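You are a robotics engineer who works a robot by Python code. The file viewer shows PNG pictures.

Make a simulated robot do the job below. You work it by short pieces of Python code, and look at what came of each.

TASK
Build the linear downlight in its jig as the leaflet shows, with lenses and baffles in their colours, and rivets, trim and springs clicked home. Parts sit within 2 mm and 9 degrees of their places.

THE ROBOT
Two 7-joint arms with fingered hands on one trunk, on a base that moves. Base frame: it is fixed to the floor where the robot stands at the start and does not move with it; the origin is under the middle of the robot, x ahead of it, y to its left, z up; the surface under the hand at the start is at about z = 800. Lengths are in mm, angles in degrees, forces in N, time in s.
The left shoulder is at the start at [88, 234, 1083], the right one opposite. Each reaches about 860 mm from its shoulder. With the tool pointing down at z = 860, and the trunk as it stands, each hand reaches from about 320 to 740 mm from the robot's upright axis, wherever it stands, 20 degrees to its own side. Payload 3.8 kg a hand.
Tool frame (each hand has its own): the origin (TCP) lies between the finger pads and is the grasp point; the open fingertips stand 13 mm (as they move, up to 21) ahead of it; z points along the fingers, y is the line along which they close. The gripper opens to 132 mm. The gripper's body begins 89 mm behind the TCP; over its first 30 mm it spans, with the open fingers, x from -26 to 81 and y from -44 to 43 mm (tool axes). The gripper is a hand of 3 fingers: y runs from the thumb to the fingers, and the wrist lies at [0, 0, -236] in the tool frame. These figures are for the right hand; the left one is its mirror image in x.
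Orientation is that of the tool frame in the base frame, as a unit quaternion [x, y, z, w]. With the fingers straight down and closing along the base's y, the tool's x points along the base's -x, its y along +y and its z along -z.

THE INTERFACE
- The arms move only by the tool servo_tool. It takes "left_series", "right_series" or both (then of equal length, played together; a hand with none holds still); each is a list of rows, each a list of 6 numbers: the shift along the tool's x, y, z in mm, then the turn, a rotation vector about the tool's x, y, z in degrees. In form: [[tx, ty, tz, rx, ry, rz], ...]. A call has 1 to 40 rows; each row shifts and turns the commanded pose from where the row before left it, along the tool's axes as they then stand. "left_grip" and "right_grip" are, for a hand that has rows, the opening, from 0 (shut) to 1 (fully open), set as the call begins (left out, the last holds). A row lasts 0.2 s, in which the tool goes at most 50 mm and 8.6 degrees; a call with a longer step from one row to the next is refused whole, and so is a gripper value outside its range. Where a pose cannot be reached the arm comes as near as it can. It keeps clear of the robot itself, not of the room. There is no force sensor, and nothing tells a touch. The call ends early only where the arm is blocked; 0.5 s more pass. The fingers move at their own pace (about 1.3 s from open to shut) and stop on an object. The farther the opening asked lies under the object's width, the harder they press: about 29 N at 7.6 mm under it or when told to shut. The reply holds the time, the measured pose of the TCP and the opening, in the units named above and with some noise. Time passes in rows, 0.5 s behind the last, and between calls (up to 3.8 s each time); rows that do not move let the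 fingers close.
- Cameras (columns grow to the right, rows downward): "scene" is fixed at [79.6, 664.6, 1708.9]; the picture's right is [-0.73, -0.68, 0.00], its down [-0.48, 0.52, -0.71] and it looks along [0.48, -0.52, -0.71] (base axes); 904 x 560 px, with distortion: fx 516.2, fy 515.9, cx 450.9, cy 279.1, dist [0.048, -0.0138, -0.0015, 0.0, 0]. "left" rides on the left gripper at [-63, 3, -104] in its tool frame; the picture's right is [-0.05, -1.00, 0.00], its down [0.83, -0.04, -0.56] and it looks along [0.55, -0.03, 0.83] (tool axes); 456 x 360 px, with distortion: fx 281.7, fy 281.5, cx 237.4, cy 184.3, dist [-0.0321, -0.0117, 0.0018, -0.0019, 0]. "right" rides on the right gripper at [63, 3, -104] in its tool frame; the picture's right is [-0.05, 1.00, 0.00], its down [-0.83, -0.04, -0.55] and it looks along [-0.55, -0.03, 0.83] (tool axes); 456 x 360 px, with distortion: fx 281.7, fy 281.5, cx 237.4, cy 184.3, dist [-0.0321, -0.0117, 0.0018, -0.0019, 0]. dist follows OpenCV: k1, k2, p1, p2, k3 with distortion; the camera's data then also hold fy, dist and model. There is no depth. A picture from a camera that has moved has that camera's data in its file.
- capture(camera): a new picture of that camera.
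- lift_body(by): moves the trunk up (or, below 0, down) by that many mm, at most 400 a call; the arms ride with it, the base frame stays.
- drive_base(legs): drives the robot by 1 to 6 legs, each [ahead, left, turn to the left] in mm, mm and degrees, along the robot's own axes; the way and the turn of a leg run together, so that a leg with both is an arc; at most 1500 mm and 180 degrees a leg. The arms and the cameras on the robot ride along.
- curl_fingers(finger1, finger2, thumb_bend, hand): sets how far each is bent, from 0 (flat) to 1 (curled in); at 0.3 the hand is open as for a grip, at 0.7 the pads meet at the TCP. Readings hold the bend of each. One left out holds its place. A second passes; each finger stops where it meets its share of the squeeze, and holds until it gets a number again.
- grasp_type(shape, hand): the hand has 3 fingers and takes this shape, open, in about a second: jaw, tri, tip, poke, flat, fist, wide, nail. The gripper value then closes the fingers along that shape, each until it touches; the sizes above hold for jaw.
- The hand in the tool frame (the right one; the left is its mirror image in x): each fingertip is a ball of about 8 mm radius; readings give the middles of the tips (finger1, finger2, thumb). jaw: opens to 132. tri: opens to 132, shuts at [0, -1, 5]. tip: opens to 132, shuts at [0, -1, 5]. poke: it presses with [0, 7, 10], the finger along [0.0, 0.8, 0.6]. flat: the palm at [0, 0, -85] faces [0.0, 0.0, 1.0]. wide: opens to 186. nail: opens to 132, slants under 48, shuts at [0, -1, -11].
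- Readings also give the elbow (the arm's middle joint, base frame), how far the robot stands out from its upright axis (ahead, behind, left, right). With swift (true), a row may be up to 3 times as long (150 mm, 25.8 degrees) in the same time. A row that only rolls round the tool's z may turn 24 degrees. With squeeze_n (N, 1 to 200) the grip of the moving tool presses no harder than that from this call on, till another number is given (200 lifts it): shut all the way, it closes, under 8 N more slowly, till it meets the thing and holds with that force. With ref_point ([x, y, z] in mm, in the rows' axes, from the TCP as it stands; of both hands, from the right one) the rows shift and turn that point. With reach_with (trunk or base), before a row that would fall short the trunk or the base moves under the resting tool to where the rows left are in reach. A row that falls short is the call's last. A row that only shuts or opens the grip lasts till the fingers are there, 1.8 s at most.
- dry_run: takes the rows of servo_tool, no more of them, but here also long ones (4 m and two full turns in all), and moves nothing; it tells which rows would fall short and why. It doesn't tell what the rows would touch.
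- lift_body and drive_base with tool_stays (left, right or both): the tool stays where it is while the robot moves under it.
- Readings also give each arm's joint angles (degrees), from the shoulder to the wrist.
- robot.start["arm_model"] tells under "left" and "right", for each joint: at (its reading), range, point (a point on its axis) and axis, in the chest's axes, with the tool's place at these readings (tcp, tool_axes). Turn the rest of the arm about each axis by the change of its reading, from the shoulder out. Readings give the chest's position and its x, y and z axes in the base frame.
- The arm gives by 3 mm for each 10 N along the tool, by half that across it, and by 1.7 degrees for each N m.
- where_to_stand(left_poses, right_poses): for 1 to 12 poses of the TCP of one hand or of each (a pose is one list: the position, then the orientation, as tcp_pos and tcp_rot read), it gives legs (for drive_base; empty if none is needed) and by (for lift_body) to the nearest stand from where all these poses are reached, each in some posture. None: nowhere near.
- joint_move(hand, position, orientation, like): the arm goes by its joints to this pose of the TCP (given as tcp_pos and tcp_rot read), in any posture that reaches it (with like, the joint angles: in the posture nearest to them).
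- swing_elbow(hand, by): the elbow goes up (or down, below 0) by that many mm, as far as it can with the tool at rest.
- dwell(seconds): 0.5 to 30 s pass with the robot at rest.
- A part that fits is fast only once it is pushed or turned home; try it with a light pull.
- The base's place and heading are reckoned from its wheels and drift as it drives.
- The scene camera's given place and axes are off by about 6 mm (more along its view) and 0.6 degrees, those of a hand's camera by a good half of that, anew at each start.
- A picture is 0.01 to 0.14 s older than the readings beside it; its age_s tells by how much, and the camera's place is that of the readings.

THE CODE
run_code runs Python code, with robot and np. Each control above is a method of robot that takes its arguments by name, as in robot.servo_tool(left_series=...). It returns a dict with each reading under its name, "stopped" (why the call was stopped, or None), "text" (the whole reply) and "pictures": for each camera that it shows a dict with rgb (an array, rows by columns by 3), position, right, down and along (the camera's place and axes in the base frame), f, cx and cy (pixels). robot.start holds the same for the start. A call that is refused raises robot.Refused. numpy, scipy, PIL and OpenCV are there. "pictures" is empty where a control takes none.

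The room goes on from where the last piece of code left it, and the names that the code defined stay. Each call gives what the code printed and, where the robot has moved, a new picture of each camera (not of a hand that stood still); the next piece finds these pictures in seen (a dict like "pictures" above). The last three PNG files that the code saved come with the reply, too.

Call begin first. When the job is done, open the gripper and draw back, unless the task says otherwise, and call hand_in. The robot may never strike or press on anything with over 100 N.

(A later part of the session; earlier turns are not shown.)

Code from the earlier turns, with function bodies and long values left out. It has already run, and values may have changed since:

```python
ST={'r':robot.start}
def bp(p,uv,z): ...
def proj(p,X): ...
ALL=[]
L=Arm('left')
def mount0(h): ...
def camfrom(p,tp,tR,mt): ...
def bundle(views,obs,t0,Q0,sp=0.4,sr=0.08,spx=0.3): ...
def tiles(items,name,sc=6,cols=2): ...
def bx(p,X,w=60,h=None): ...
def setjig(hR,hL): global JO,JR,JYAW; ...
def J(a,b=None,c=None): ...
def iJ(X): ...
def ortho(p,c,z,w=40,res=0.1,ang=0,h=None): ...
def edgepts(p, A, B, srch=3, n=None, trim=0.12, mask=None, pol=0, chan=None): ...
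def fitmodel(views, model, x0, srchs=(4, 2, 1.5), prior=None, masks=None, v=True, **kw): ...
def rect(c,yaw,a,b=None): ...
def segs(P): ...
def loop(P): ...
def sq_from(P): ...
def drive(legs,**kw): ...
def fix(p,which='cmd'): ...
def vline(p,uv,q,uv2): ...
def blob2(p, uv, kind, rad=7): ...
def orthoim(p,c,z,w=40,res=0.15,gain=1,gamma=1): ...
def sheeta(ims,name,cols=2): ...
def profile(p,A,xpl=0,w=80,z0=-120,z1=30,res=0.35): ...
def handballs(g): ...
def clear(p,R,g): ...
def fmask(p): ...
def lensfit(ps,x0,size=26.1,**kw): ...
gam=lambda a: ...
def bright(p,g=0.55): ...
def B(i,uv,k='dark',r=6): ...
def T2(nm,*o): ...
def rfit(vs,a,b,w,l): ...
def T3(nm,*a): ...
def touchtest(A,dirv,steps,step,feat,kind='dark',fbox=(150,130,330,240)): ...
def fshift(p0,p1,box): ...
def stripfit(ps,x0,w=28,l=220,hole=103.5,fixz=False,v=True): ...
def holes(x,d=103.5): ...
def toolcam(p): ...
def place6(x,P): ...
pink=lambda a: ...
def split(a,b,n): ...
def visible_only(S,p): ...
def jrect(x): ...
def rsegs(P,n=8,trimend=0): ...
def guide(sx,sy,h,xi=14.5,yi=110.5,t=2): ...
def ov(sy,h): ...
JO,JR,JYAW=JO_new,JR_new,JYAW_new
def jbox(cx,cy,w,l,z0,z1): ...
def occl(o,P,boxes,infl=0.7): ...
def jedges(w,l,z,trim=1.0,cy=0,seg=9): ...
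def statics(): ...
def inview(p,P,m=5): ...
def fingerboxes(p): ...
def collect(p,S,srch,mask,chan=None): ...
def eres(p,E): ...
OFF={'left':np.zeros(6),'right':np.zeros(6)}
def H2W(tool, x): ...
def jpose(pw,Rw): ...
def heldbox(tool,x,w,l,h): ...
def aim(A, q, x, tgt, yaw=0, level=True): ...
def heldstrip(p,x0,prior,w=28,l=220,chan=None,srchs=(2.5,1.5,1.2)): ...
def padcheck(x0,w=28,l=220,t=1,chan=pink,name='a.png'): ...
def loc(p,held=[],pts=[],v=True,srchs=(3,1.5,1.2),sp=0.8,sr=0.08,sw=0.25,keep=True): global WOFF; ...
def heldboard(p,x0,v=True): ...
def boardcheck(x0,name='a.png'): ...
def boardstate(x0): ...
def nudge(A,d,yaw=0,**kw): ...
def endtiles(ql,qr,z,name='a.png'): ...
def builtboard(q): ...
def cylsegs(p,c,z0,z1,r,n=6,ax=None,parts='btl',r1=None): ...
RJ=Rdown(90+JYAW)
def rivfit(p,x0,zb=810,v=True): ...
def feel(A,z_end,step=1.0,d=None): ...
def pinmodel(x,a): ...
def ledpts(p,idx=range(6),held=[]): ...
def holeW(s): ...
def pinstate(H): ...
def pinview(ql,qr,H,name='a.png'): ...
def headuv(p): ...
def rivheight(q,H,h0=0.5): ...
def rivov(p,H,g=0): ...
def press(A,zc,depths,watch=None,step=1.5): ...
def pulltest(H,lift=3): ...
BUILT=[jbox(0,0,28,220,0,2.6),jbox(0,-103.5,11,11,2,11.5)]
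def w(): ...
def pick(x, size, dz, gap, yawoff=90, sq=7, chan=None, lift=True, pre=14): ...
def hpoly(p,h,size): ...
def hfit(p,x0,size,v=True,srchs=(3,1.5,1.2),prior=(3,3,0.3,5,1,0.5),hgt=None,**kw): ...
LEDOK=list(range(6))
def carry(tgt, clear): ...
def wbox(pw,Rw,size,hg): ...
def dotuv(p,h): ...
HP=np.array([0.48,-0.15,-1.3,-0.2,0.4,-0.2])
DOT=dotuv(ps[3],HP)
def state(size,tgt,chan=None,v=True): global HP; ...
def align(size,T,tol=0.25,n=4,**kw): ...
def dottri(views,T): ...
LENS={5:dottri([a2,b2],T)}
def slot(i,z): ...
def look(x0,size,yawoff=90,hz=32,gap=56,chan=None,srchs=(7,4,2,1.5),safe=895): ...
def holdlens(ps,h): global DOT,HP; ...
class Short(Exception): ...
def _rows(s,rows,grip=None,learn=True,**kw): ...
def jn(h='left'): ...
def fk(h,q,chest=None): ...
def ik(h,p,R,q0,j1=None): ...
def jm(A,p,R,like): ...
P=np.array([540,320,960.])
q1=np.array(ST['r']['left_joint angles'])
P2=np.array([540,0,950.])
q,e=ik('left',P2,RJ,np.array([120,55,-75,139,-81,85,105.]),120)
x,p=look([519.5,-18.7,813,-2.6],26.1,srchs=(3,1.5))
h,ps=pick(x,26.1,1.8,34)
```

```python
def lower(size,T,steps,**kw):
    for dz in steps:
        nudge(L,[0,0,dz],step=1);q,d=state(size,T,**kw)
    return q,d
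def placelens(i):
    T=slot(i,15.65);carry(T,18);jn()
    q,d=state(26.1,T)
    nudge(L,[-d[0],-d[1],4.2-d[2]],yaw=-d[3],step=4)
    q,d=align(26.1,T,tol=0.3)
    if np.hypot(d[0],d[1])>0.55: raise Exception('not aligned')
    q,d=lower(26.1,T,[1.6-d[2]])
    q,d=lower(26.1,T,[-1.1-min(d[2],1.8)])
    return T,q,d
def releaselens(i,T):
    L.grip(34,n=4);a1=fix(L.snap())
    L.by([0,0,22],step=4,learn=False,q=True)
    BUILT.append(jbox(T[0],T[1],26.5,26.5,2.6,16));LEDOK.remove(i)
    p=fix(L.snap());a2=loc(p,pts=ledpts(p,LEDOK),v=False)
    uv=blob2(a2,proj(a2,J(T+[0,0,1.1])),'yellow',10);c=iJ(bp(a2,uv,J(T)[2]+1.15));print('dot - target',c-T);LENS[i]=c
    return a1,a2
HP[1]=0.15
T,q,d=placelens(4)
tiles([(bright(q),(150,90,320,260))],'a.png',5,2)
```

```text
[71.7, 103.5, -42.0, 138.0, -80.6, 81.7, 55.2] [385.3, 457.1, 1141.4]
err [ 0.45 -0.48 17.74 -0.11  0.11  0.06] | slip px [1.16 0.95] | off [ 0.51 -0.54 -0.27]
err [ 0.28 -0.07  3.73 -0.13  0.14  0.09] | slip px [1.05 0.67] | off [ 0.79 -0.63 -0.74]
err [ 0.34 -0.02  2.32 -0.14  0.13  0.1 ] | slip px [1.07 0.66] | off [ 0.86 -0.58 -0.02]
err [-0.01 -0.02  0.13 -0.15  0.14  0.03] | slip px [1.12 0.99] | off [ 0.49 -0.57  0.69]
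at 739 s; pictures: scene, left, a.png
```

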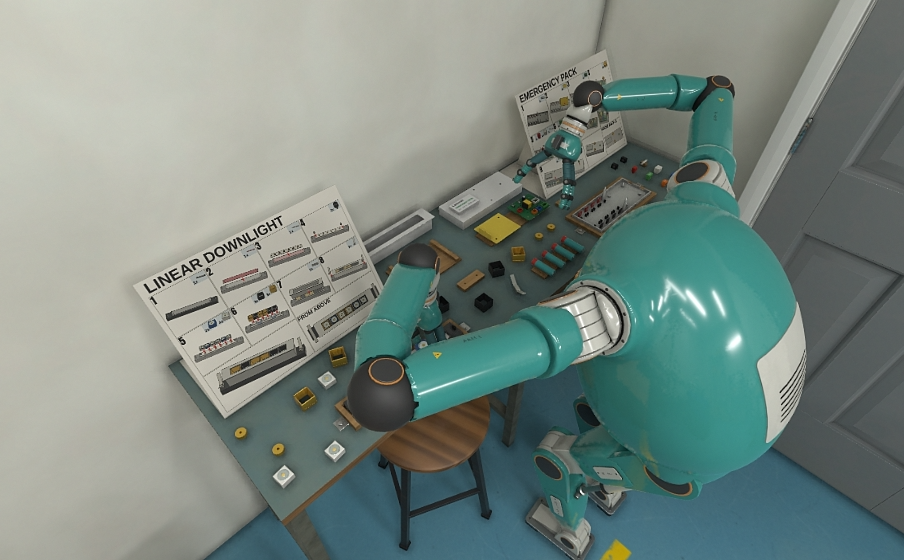

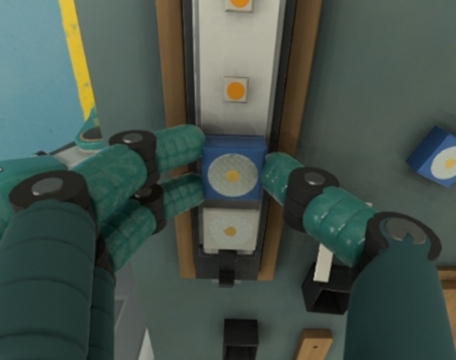

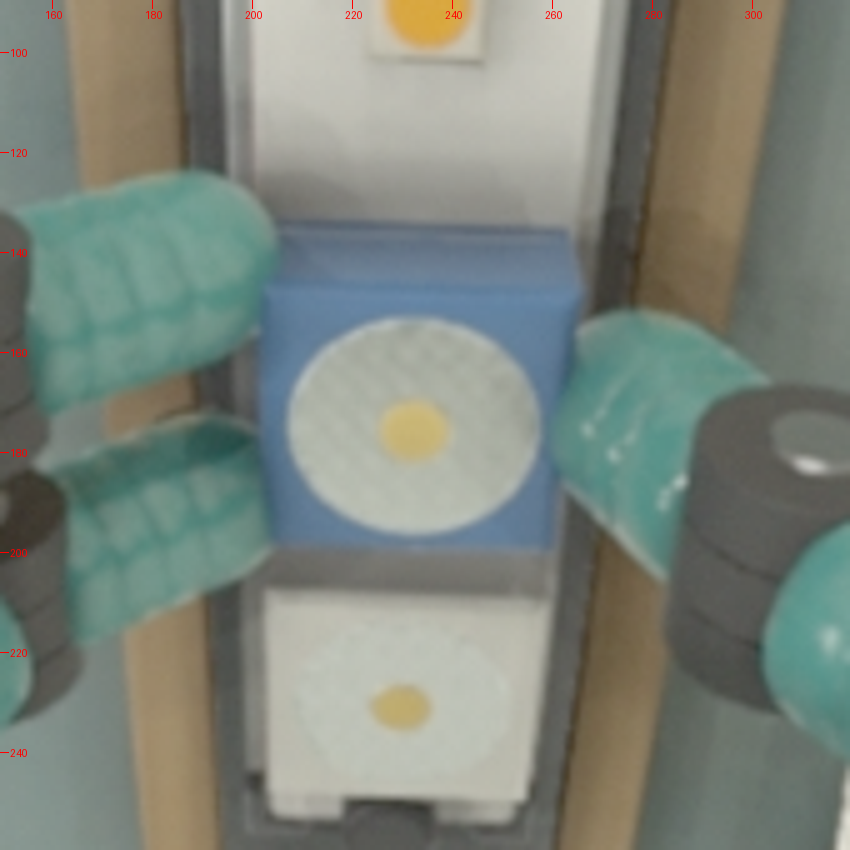

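```python
a1,a2=releaselens(4,T)
_state0=state
def state(size,tgt,chan=None,v=True):
    global HP,DOT
    hg=13 if size<28 else 24
    p=fix(L.snap());sl=0
    if size>28: HP=hfit(p,HP,size,v=False,**({} if chan is None else dict(chan=chan)))
    else:
        u=dotuv(p,HP);sl=u-DOT;t=toolcam(p);HP=HP.copy();HP[:2]+=(bp(t,u,HP[2]+1.1)-bp(t,DOT,HP[2]+1.1))[:2];DOT=u
    hb=heldbox((p['cmd'][0]+OFF['left'][:3],p['cmd'][1]),HP,size+2,size+2,hg+1)
    q=loc(p,held=[hb],pts=ledpts(p,LEDOK,[hb]),v=False);OFF['left']=q['off']*[1,1,0.5,0,0,1]
    pw,Rw=H2W(q['tool'],HP);j=jpose(pw,Rw);bot=iJ(pw+Rw.apply([0,0,-hg]))
    d=np.r_[bot[:2]-tgt[:2],j[2]-tgt[2],j[3:]]
    if v:print('err',d,'| slip px' if size<28 else '| HP',sl if size<28 else HP,'| off',q['off'][:3])
    return q,d
def holdlens(ps,h):
    global HP,DOT
    h1=hfit(ps[3],[h[0],h[1],-1.3,h[3],0,0],26.1,prior=(3,3,0.02,5,0.3,0.3));
    t=toolcam(ps[3]);DOT=dotuv(ps[3],h1)
    c=bp(t,DOT,-1.3+1.1);HP=np.r_[c[:2]-[0,0.15],-1.3,h1[3],0,0];print('HP',HP,'edge fit',h1)
x,p=look([675.5,393,813,-2.7],26.1,gap=50,srchs=(3,1.5));jn()
tiles([(bright(a2),bx(a2,J(T),75),[loop(rect(J(T),JYAW,26.1))]),(bright(p),bx(p,x[:3],75),[loop(rect(x[:3],x[3],26.1))])],'a.png',5,2)
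```

```text
gap 33.6 [[-12.5, 23.1, 5.2], [12.0, 24.7, 4.2], [0.3, -26.0, 3.5]]
dot - target [ 0.48 -0.37  1.15]
fit [671.77 396.47  -2.45] n 97 med|r| 0.1
[64.2, 101.7, -43.9, 98.4, -80.1, 80.6, 15.3] [387.0, 458.9, 1128.6]
at 747 s; pictures: scene, left, a.png
```

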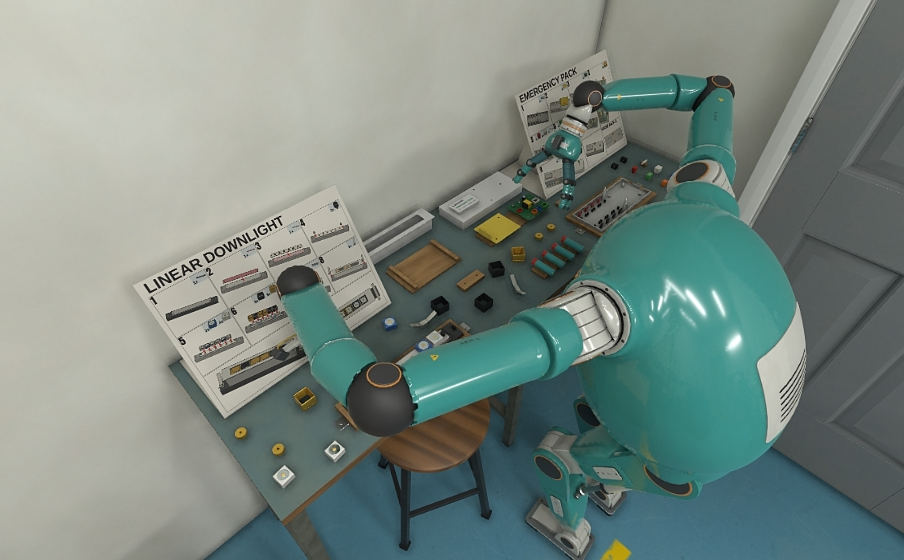

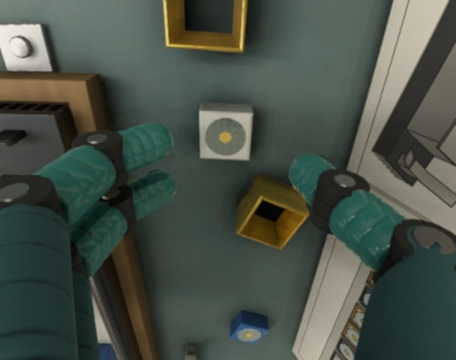

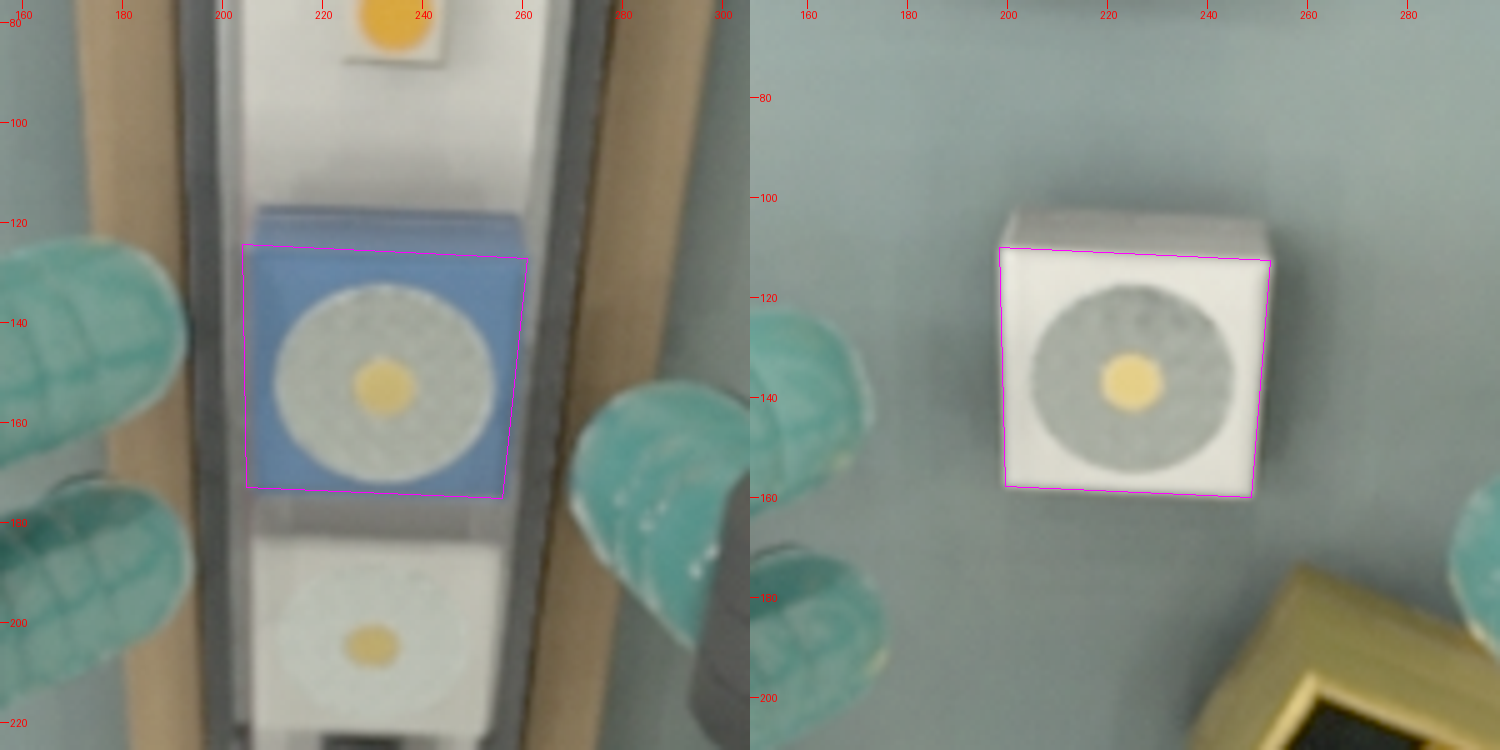

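```python
h,ps=pick(x,26.1,1.8,34);holdlens(ps,h)
assert 20<ST['r']['left_finger_gap']<27 and abs(HP[3])<3
T,q,d=placelens(3)
tiles([(bright(toolcam(ps[3])),(150,90,320,260),[hpoly(0,HP,26.1)]),(bright(q),(150,90,320,260))],'a.png',5,2)
```

```text
gap 33.2 [[-12.0, 25.3, 4.2], [11.6, 25.3, 4.9], [0.0, -25.7, 5.4]]
fit [671.75 396.51  -2.75] n 103 med|r| 0.12
fit [671.38 396.22  -2.66] n 113 med|r| 0.11
part in tool [ 0.31 -0.64  1.8 ] yaw 0.09234164600933203
gap 22.1 [[-11.2, 19.2, 5.6], [12.0, 19.4, 4.6], [0.0, -19.5, 3.5]]
fit [-0.12 -0.46 -1.98  1.25  0.26 -0.17] n 111 med|r| 0.07
fit [-0.16 -0.22 -1.58  1.24  1.01 -0.14] n 115 med|r| 0.05
gap 22.2
fit [-0.16 -0.08 -1.31  1.16  1.09  0.05] n 116 med|r| 0.06
HP [-0.18 -0.06 -1.3   1.16  0.    0.  ] edge fit [-0.16 -0.08 -1.31  1.16  1.09  0.05]
[62.8, 110.5, -37.1, 135.2, -78.1, 76.5, 45.7] [356.5, 453.0, 1167.3]
err [ 0.08 -0.27 18.08  0.01  0.14  0.06] | slip px [0.05 0.09] | off [ 0.14 -0.26  0.08]
err [ 0.76 -0.51  3.98  0.02  0.17  0.07] | slip px [0.01 0.01] | off [ 0.87 -0.81 -0.14]
err [-0.04  0.35  4.08  0.02  0.19  0.05] | slip px [ 0.   -0.01] | off [ 0.84 -0.47 -0.04]
err [0.14 0.29 3.95 0.02 0.18 0.06] | slip px [ 0.25 -0.2 ] | off [ 0.89 -0.27 -0.17]
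err [-0.54 -0.4   4.    0.01  0.17  0.06] | slip px [-0.   -0.02] | off [ 0.33 -0.66 -0.13]
Traceback (most recent call last):
  File "code124", line 3, in <module>
    T,q,d=placelens(3)
          ~~~~~~~~~^^^
  File "code122", line 10, in placelens
    if np.hypot(d[0],d[1])>0.55: raise Exception('not aligned')
                                 ^^^^^^^^^^^^^^^^^^^^^^^^^^^^^^
Exception: not aligned
at 764 s; pictures: scene, left
```

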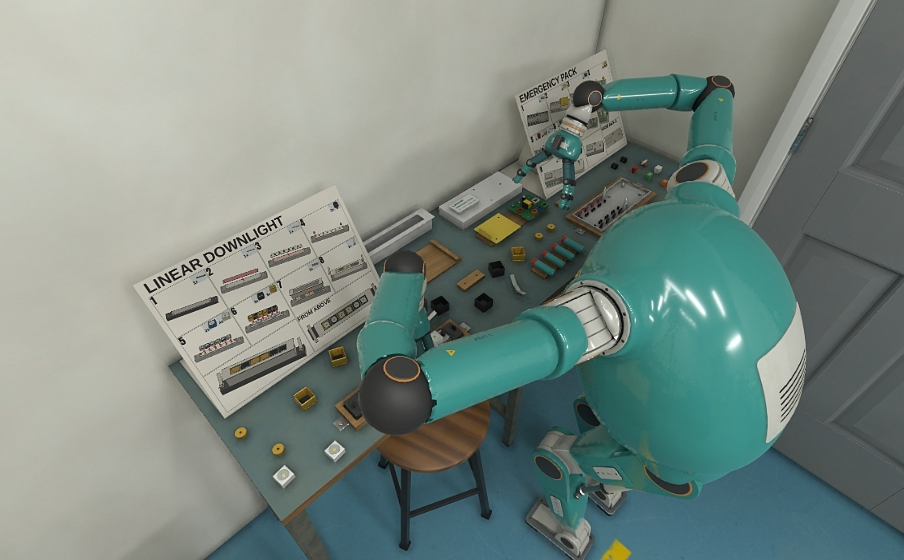

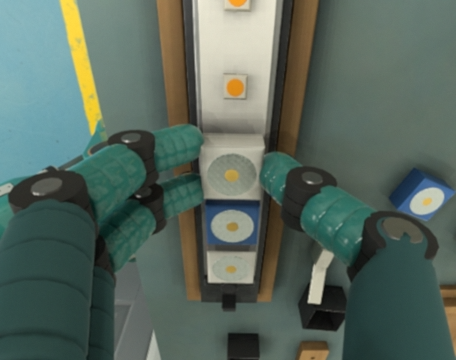

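```python
def align(size,T,tol=0.4,n=7,**kw):
    for k in range(n):
        q,d=state(size,T,**kw)
        e=np.hypot(d[0],d[1])
        if max(abs(d[:2]))<tol and abs(d[3])<0.6:break
        g=0.6 if e<1.2 else 0.9
        if k<n-1:nudge(L,[-g*d[0],-g*d[1],0],yaw=-d[3] if abs(d[3])>0.4 else 0)
    return q,d
def finishlens(T):
    q,d=align(26.1,T)
    if max(abs(d[:2]))>0.55: raise Exception('not aligned')
    q,d=lower(26.1,T,[1.6-d[2]])
    q,d=lower(26.1,T,[-1.1-min(d[2],1.8)])
    return T,q,d
def placelens(i):
    T=slot(i,15.65);carry(T,18);jn()
    q,d=state(26.1,T)
    nudge(L,[-d[0],-d[1],4.2-d[2]],yaw=-d[3],step=4)
    return finishlens(T)
T,q,d=finishlens(slot(3,15.65))
tiles([(bright(q),(150,90,320,260))],'a.png',5,2)
```

```text
err [-0.53 -0.36  4.    0.02  0.17  0.06] | slip px [0.01 0.01] | off [ 0.34 -0.62 -0.13]
err [0.2  0.39 4.03 0.01 0.19 0.05] | slip px [-0.    0.01] | off [ 0.77 -0.1  -0.09]
err [0.12 0.36 1.83 0.   0.2  0.05] | slip px [-0. -0.] | off [ 0.7  -0.13  0.15]
err [-0.35 -0.52 -0.09  0.02  0.21  0.05] | slip px [-0.03  0.61] | off [ 0.2  -0.7   1.12]
at 768 s; pictures: scene, left, a.png
```

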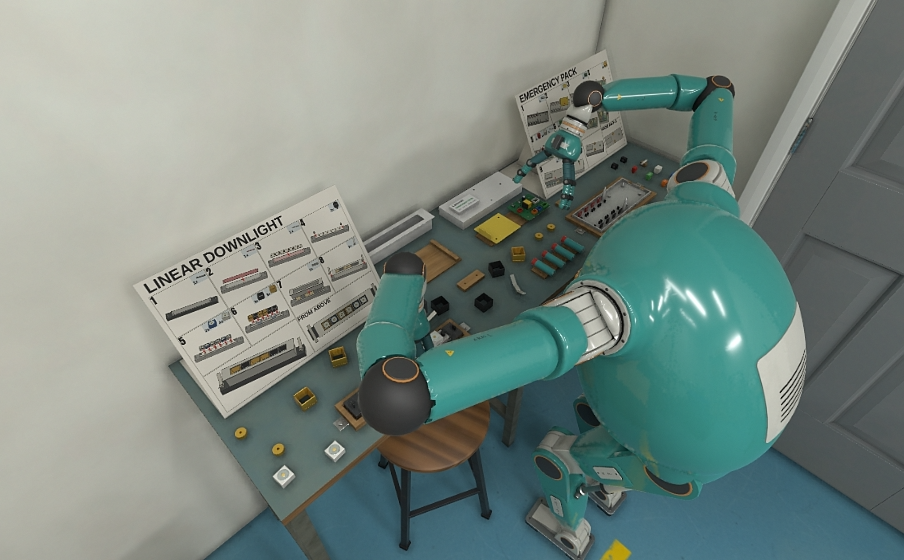

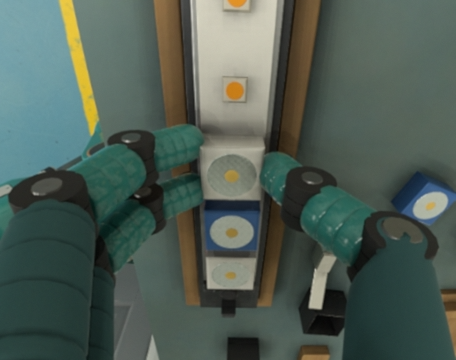

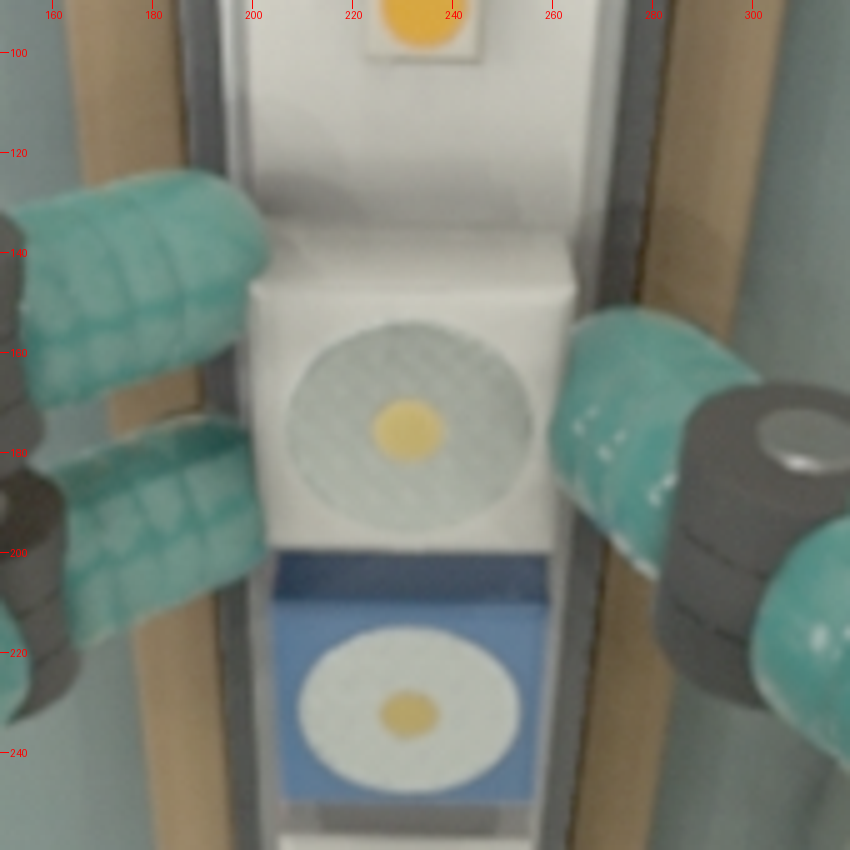

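```python
a1,a2=releaselens(3,T)
def yawscan(p,x,size,chan=None):
    # coarse yaw from edge strength
    best=[];kw={} if chan is None else dict(chan=chan);m=fmask(p)
    for yw in np.arange(-45,45,3.):
        s=sum(sum(e[2] for e in edgepts(p,A,B,1.0,n=12,mask=m,**kw)) for A,B in segs(rect(x[:3],yw,size)));best.append((s,yw))
    return max(best)[1]
x,p=look([550,475,813,-2.7],26.1,gap=50,srchs=(3,));x[3]=yawscan(p,x,26.1);x=lensfit([p],x,srchs=(3,1.5));jn()
tiles([(bright(a2),bx(a2,J(T),75),[loop(rect(J(T),JYAW,26.1))]),(bright(p),bx(p,x[:3],75),[loop(rect(x[:3],x[3],26.1))])],'a.png',5,2)
```

```text
gap 32.3 [[-11.9, 25.0, 5.3], [11.8, 25.1, 4.6], [0.9, -26.3, 5.2]]
dot - target [-0.34 -0.32  1.15]
fit [546.28 475.48  -9.86] n 19 med|r| 0.68
fit [546.94 475.77 -43.27] n 31 med|r| 0.33
[60.6, 128.3, -65.8, 108.0, -62.2, 57.7, -6.7] [296.6, 434.2, 1230.0]
at 776 s; pictures: scene, left, a.png
```

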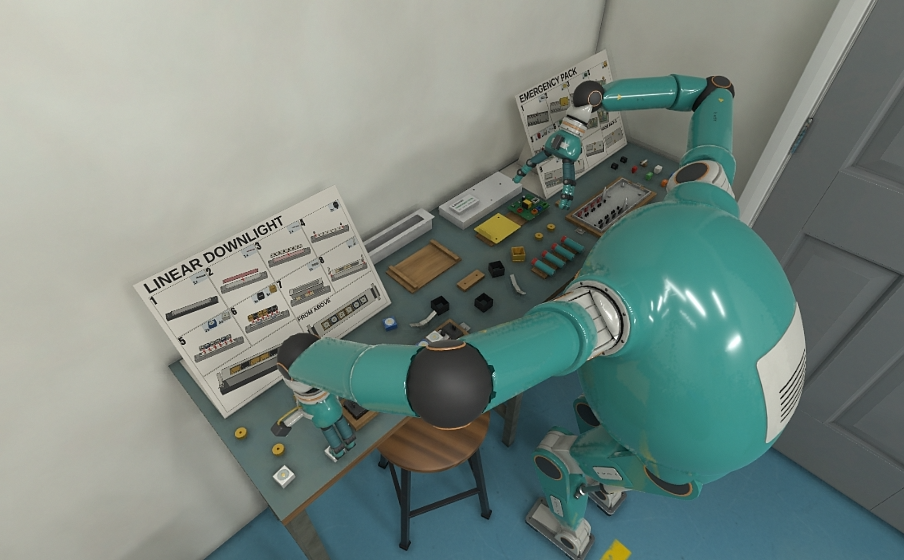

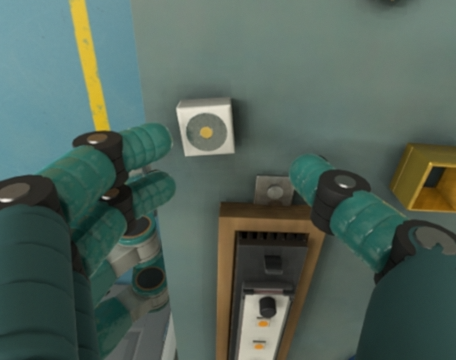

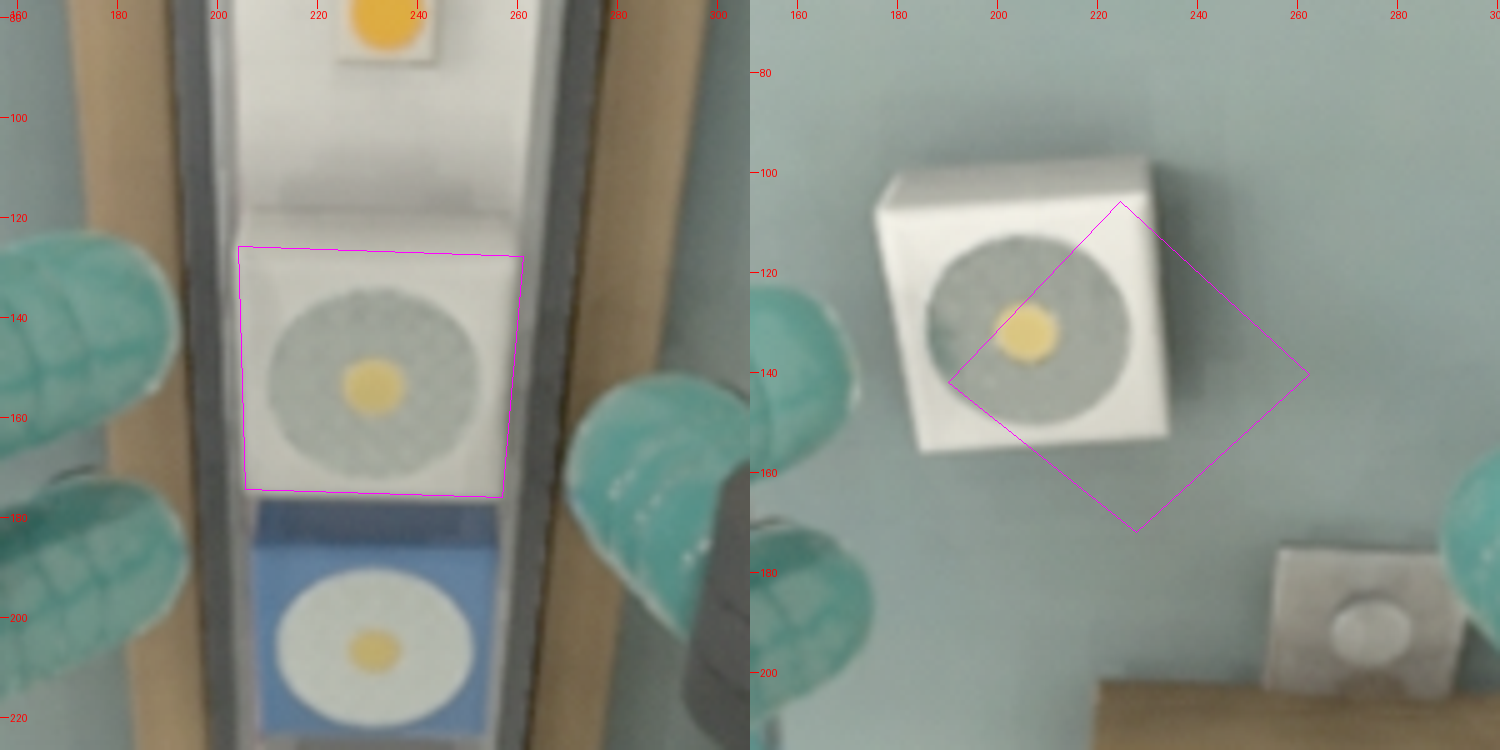

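```python
def refit(p,uv,size=26.1,z=813):
    uv=blob2(p,uv,'yellow',10);x=np.r_[bp(p,uv,z+1.1)[:2],z,0];x[3]=yawscan(p,x,size);return lensfit([p],x,srchs=(3,1.5))
x=refit(p,(206,132))
assert abs(x[3]-3)<6
h,ps=pick(x,26.1,1.8,34);holdlens(ps,h)
assert 20<ST['r']['left_finger_gap']<27 and abs(HP[3])<3
T,q,d=placelens(2)
tiles([(bright(toolcam(ps[3])),(150,90,320,260),[hpoly(0,HP,26.1)]),(bright(q),(150,90,320,260))],'a.png',5,2)
```

```text
fit [536.95 481.09   4.35] n 99 med|r| 0.12
gap 32.3 [[-11.7, 25.4, 5.6], [11.9, 24.8, 6.1], [-0.4, -26.1, 4.2]]
fit [536.93 481.47   4.45] n 103 med|r| 0.14
fit [537.08 481.58   4.55] n 113 med|r| 0.09
part in tool [-0.1  -1.16  1.8 ] yaw 0.10834302372827409
gap 20.6 [[-12.1, 20.0, 4.7], [12.1, 18.9, 5.8], [-0.3, -18.9, 3.7]]
fit [-0.73 -0.2  -2.28  0.7  -0.21  0.01] n 113 med|r| 0.06
fit [-0.73  0.04 -1.88  0.46  0.41  0.3 ] n 114 med|r| 0.06
gap 20.6
fit [-0.73  0.11 -1.75  0.55  0.42  0.16] n 113 med|r| 0.06
HP [-0.72  0.35 -1.3   0.55  0.    0.  ] edge fit [-0.73  0.11 -1.75  0.55  0.42  0.16]
[57.9, 117.0, -37.6, 131.9, -75.3, 70.4, 37.4] [335.4, 445.9, 1193.4]
err [ 0.48 -0.45 17.69 -0.18  0.12  0.04] | slip px [0.05 0.03] | off [ 0.47 -0.5  -0.31]
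err [ 0.33 -0.6   4.54 -0.16  0.15  0.05] | slip px [0.02 0.  ] | off [ 0.76 -1.12  0.03]
err [ 0.37 -0.56  4.62 -0.16  0.15  0.05] | slip px [-0.01  0.02] | off [ 0.99 -1.44  0.11]
err [ 0.34  0.88  4.57 -0.16  0.15  0.04] | slip px [-0.   -0.02] | off [ 1.24 -0.36  0.06]
err [-0.02  0.17  4.73 -0.18  0.16  0.03] | slip px [0.88 0.09] | off [ 0.7  -0.48  0.23]
err [ 0.03  0.23  1.17 -0.17  0.17  0.03] | slip px [-0.   -0.01] | off [ 0.76 -0.44 -0.2 ]
err [ 0.23 -0.31 -0.33 -0.15  0.18  0.04] | slip px [-0.23  0.98] | off [ 1.04 -0.51  0.57]
at 796 s; pictures: scene, left, a.png
```

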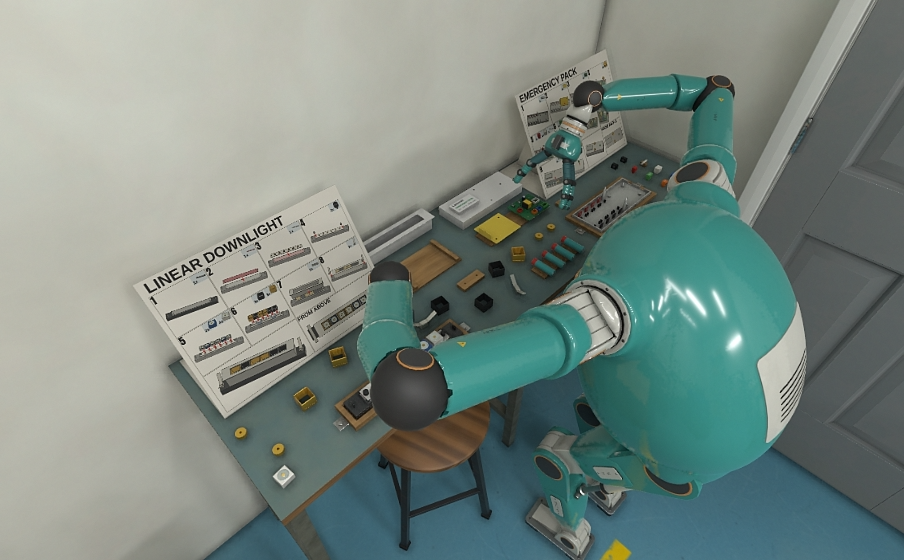

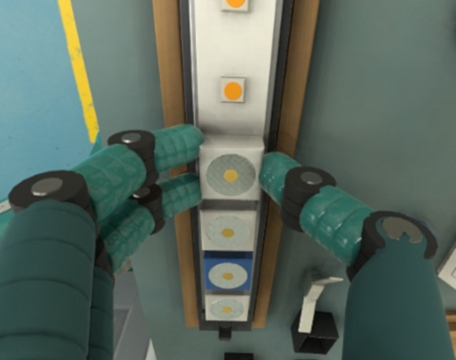

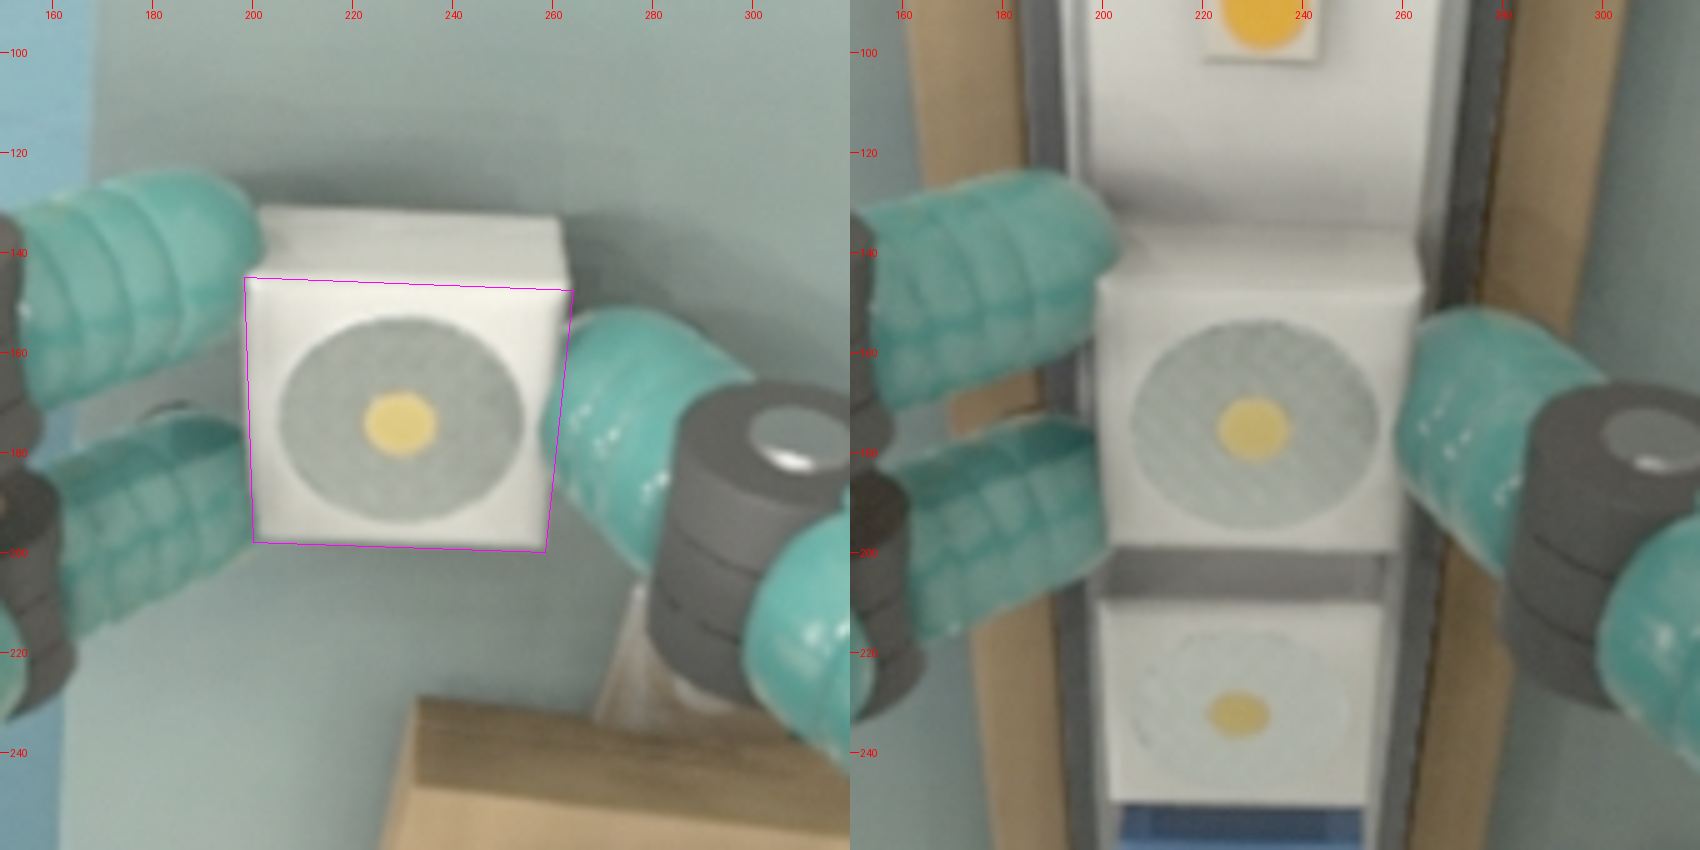

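```python
a1,a2=releaselens(2,T)
x,p=look([686,209,813,-23],26.1,gap=42,srchs=(3,1.5));jn()
tiles([(bright(a2),bx(a2,J(T),75),[loop(rect(J(T),JYAW,26.1))]),(bright(p),bx(p,x[:3],75),[loop(rect(x[:3],x[3],26.1))])],'a.png',5,2)
```

```text
gap 32.3 [[-12.0, 24.8, 4.8], [11.2, 24.0, 4.8], [0.6, -25.6, 4.8]]
dot - target [0.05 0.06 1.15]
fit [687.32 207.92 -23.18] n 96 med|r| 0.1
[73.6, 78.1, -38.6, 112.6, -92.6, 97.3, 27.8] [477.6, 419.6, 1045.5]
at 804 s; pictures: scene, left, a.png
```

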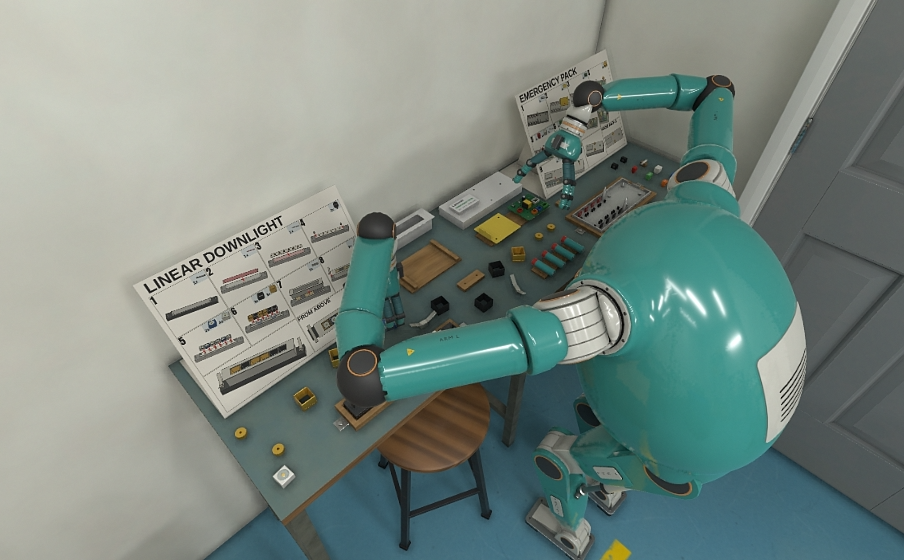

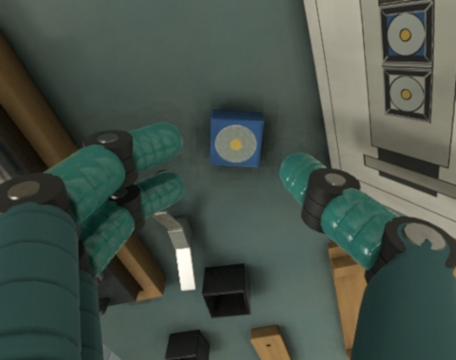

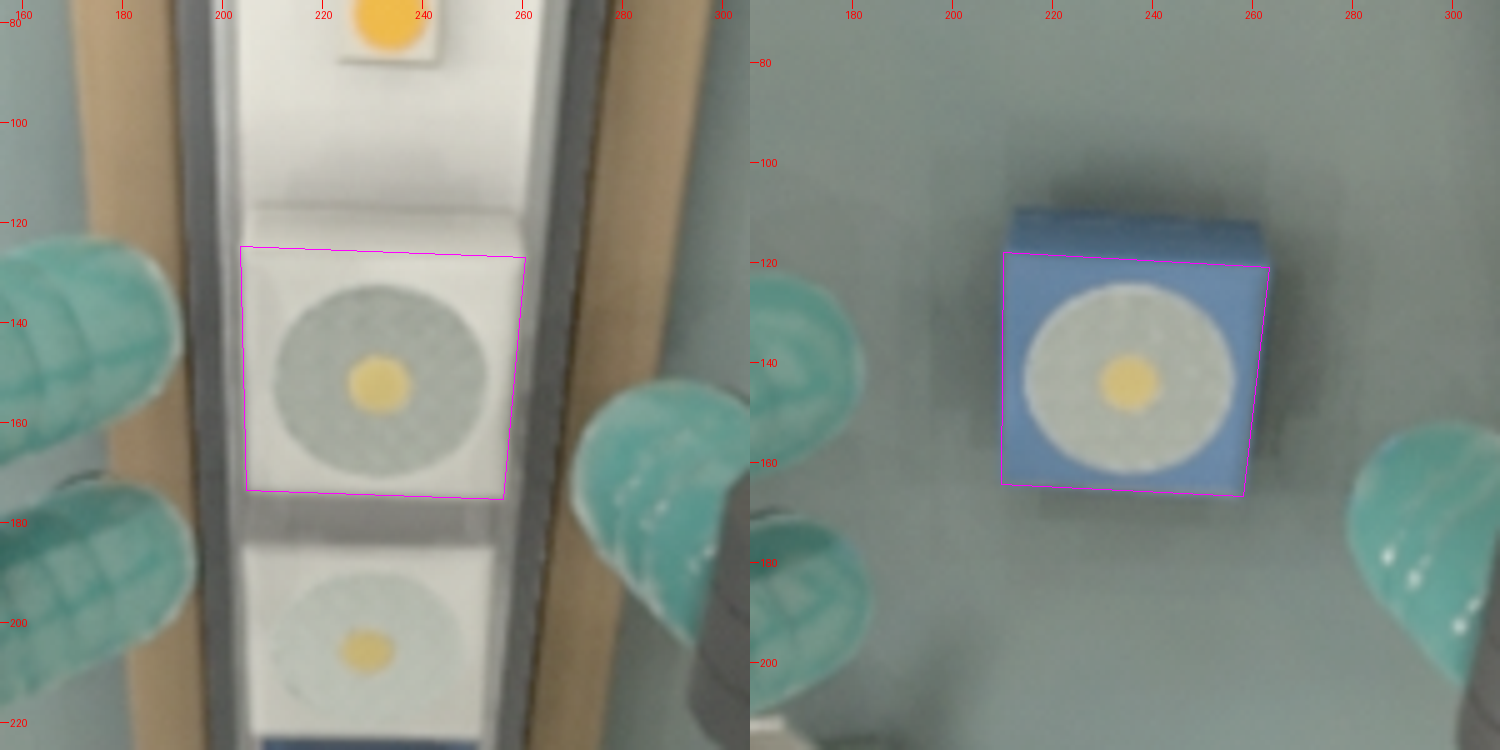

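```python
h,ps=pick(x,26.1,1.8,33);holdlens(ps,h)
assert 19<ST['r']['left_finger_gap']<27 and abs(HP[3])<3
T,q,d=placelens(1)
tiles([(bright(toolcam(ps[3])),(150,90,320,260),[hpoly(0,HP,26.1)]),(bright(q),(150,90,320,260))],'a.png',5,2)
```

```text
gap 31.6 [[-11.6, 24.9, 4.4], [12.1, 25.0, 5.2], [0.1, -25.4, 3.5]]
fit [687.5  206.99 -23.48] n 87 med|r| 0.09
fit [687.92 207.73 -23.61] n 79 med|r| 0.12
part in tool [-0.84 -1.09  1.8 ] yaw -0.12747284184289143
fit [687.49 207.89 -23.47] n 91 med|r| 0.15
part in tool [ 0.02 -0.63  1.8 ]
gap 21.7 [[-11.9, 18.8, 5.1], [11.5, 19.1, 5.0], [-0.8, -19.8, 3.9]]
fit [ 0.14 -2.03 -4.81  1.08 -2.29 -0.15] n 90 med|r| 0.08
fit [ 0.6   0.34 -0.61 -0.73  2.05  3.33] n 109 med|r| 0.16
gap 21.7
fit [ 0.43 -0.01 -1.29  0.85  1.78  0.14] n 107 med|r| 0.22
HP [ 0.35  0.18 -1.3   0.85  0.    0.  ] edge fit [ 0.43 -0.01 -1.29  0.85  1.78  0.14]
[54.9, 122.9, -39.8, 128.2, -71.2, 65.3, 27.8] [321.3, 439.2, 1217.4]
err [ 1.14 -0.14 17.9  -0.21  0.    0.03] | slip px [-0.14 -0.33] | off [ 1.14 -0.34 -0.08]
err [-0.72 -0.27  3.88  0.29  0.02  0.07] | slip px [0.01 0.02] | off [ 0.41 -0.58 -0.4 ]
err [-0.26  0.56  3.9   0.3   0.02  0.06] | slip px [-0.72 -0.15] | off [ 0.76  0.01 -0.38]
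err [ 0.01 -0.01  3.77  0.31  0.02  0.06] | slip px [-0. -0.] | off [ 0.87 -0.23 -0.51]
err [0.01 0.16 1.81 0.31 0.02 0.05] | slip px [0.   0.01] | off [ 0.88 -0.06 -0.3 ]
err [-0.53 -1.2  -0.87  0.32  0.03  0.06] | slip px [0.07 1.55] | off [ 0.25 -0.63 -0.07]
at 824 s; pictures: scene, left, a.png
```

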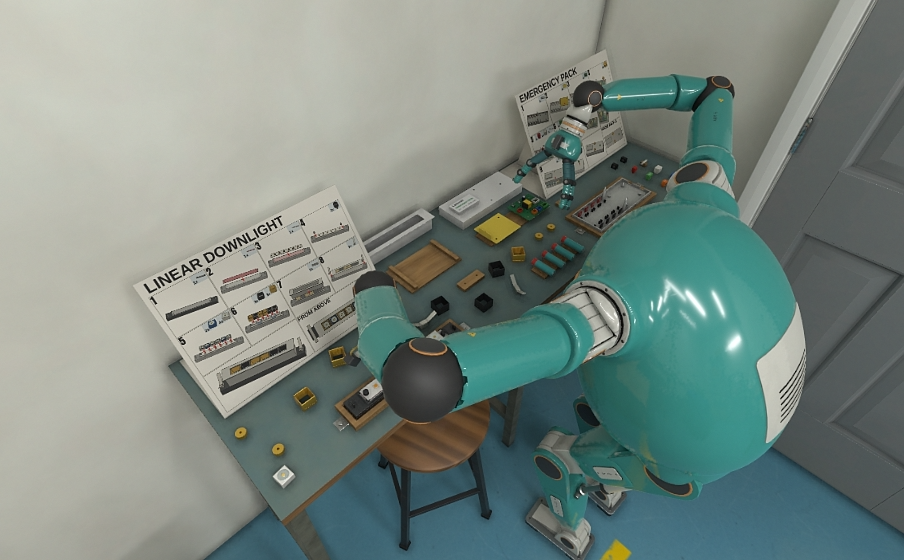

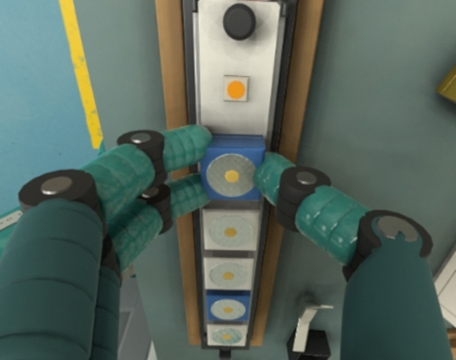

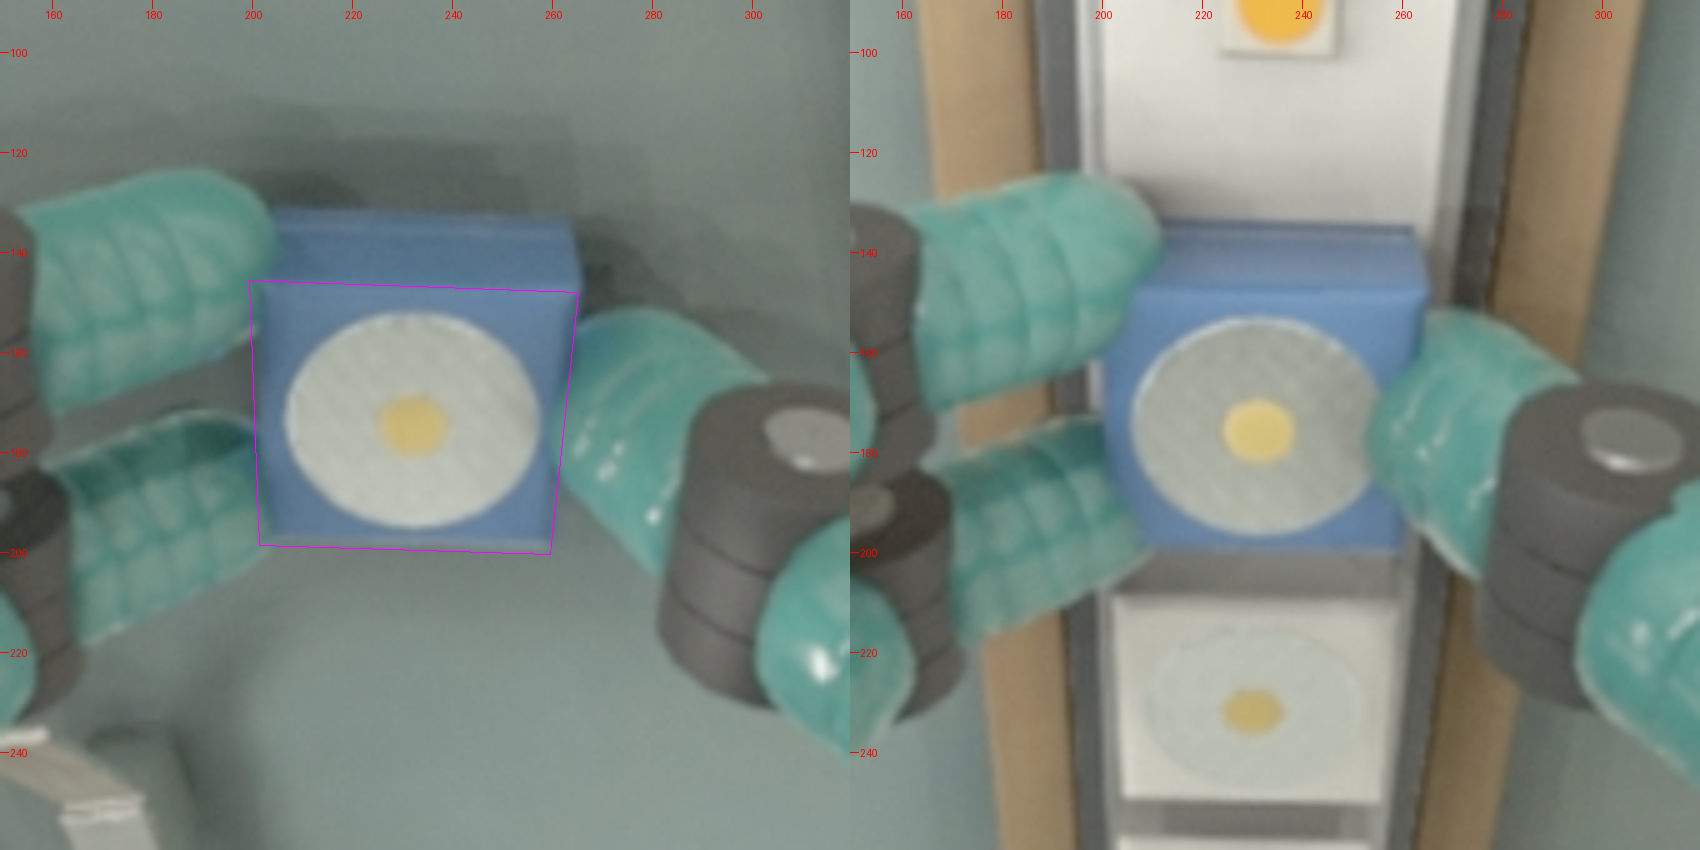

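```python
print(ST['r']['left_finger_gap'],ST['r']['left_fingertips'],[ (a['tips']) for a in ALL[-4:]])
a1,a2=releaselens(1,T)
tiles([(bright(a1),(150,90,320,260)),(bright(a2),bx(a2,J(T),85),[loop(rect(J(T),JYAW,26.1))])],'a.png',5,2)
```

```text
17.1 [[-12.5, 16.2, 5.0], [12.4, 14.9, 5.0], [0.2, -16.6, 3.9]] [[[-12.6, 18.8, 6.4], [11.5, 19.1, 5.0], [-0.8, -19.8, 3.9]], [[-12.6, 18.8, 6.4], [11.5, 19.1, 5.0], [-0.8, -19.8, 3.9]], [[-12.6, 18.8, 6.4], [11.5, 19.1, 5.0], [-0.8, -19.8, 3.9]], [[-12.5, 16.2, 5.0], [12.4, 14.9, 5.0], [0.2, -16.6, 3.9]]]
gap 33.9 [[-11.3, 24.8, 5.1], [12.0, 24.9, 5.1], [-1.4, -26.3, 4.4]]
dot - target [-0.4  -0.44  1.15]
at 828 s; pictures: scene, left, a.png
```

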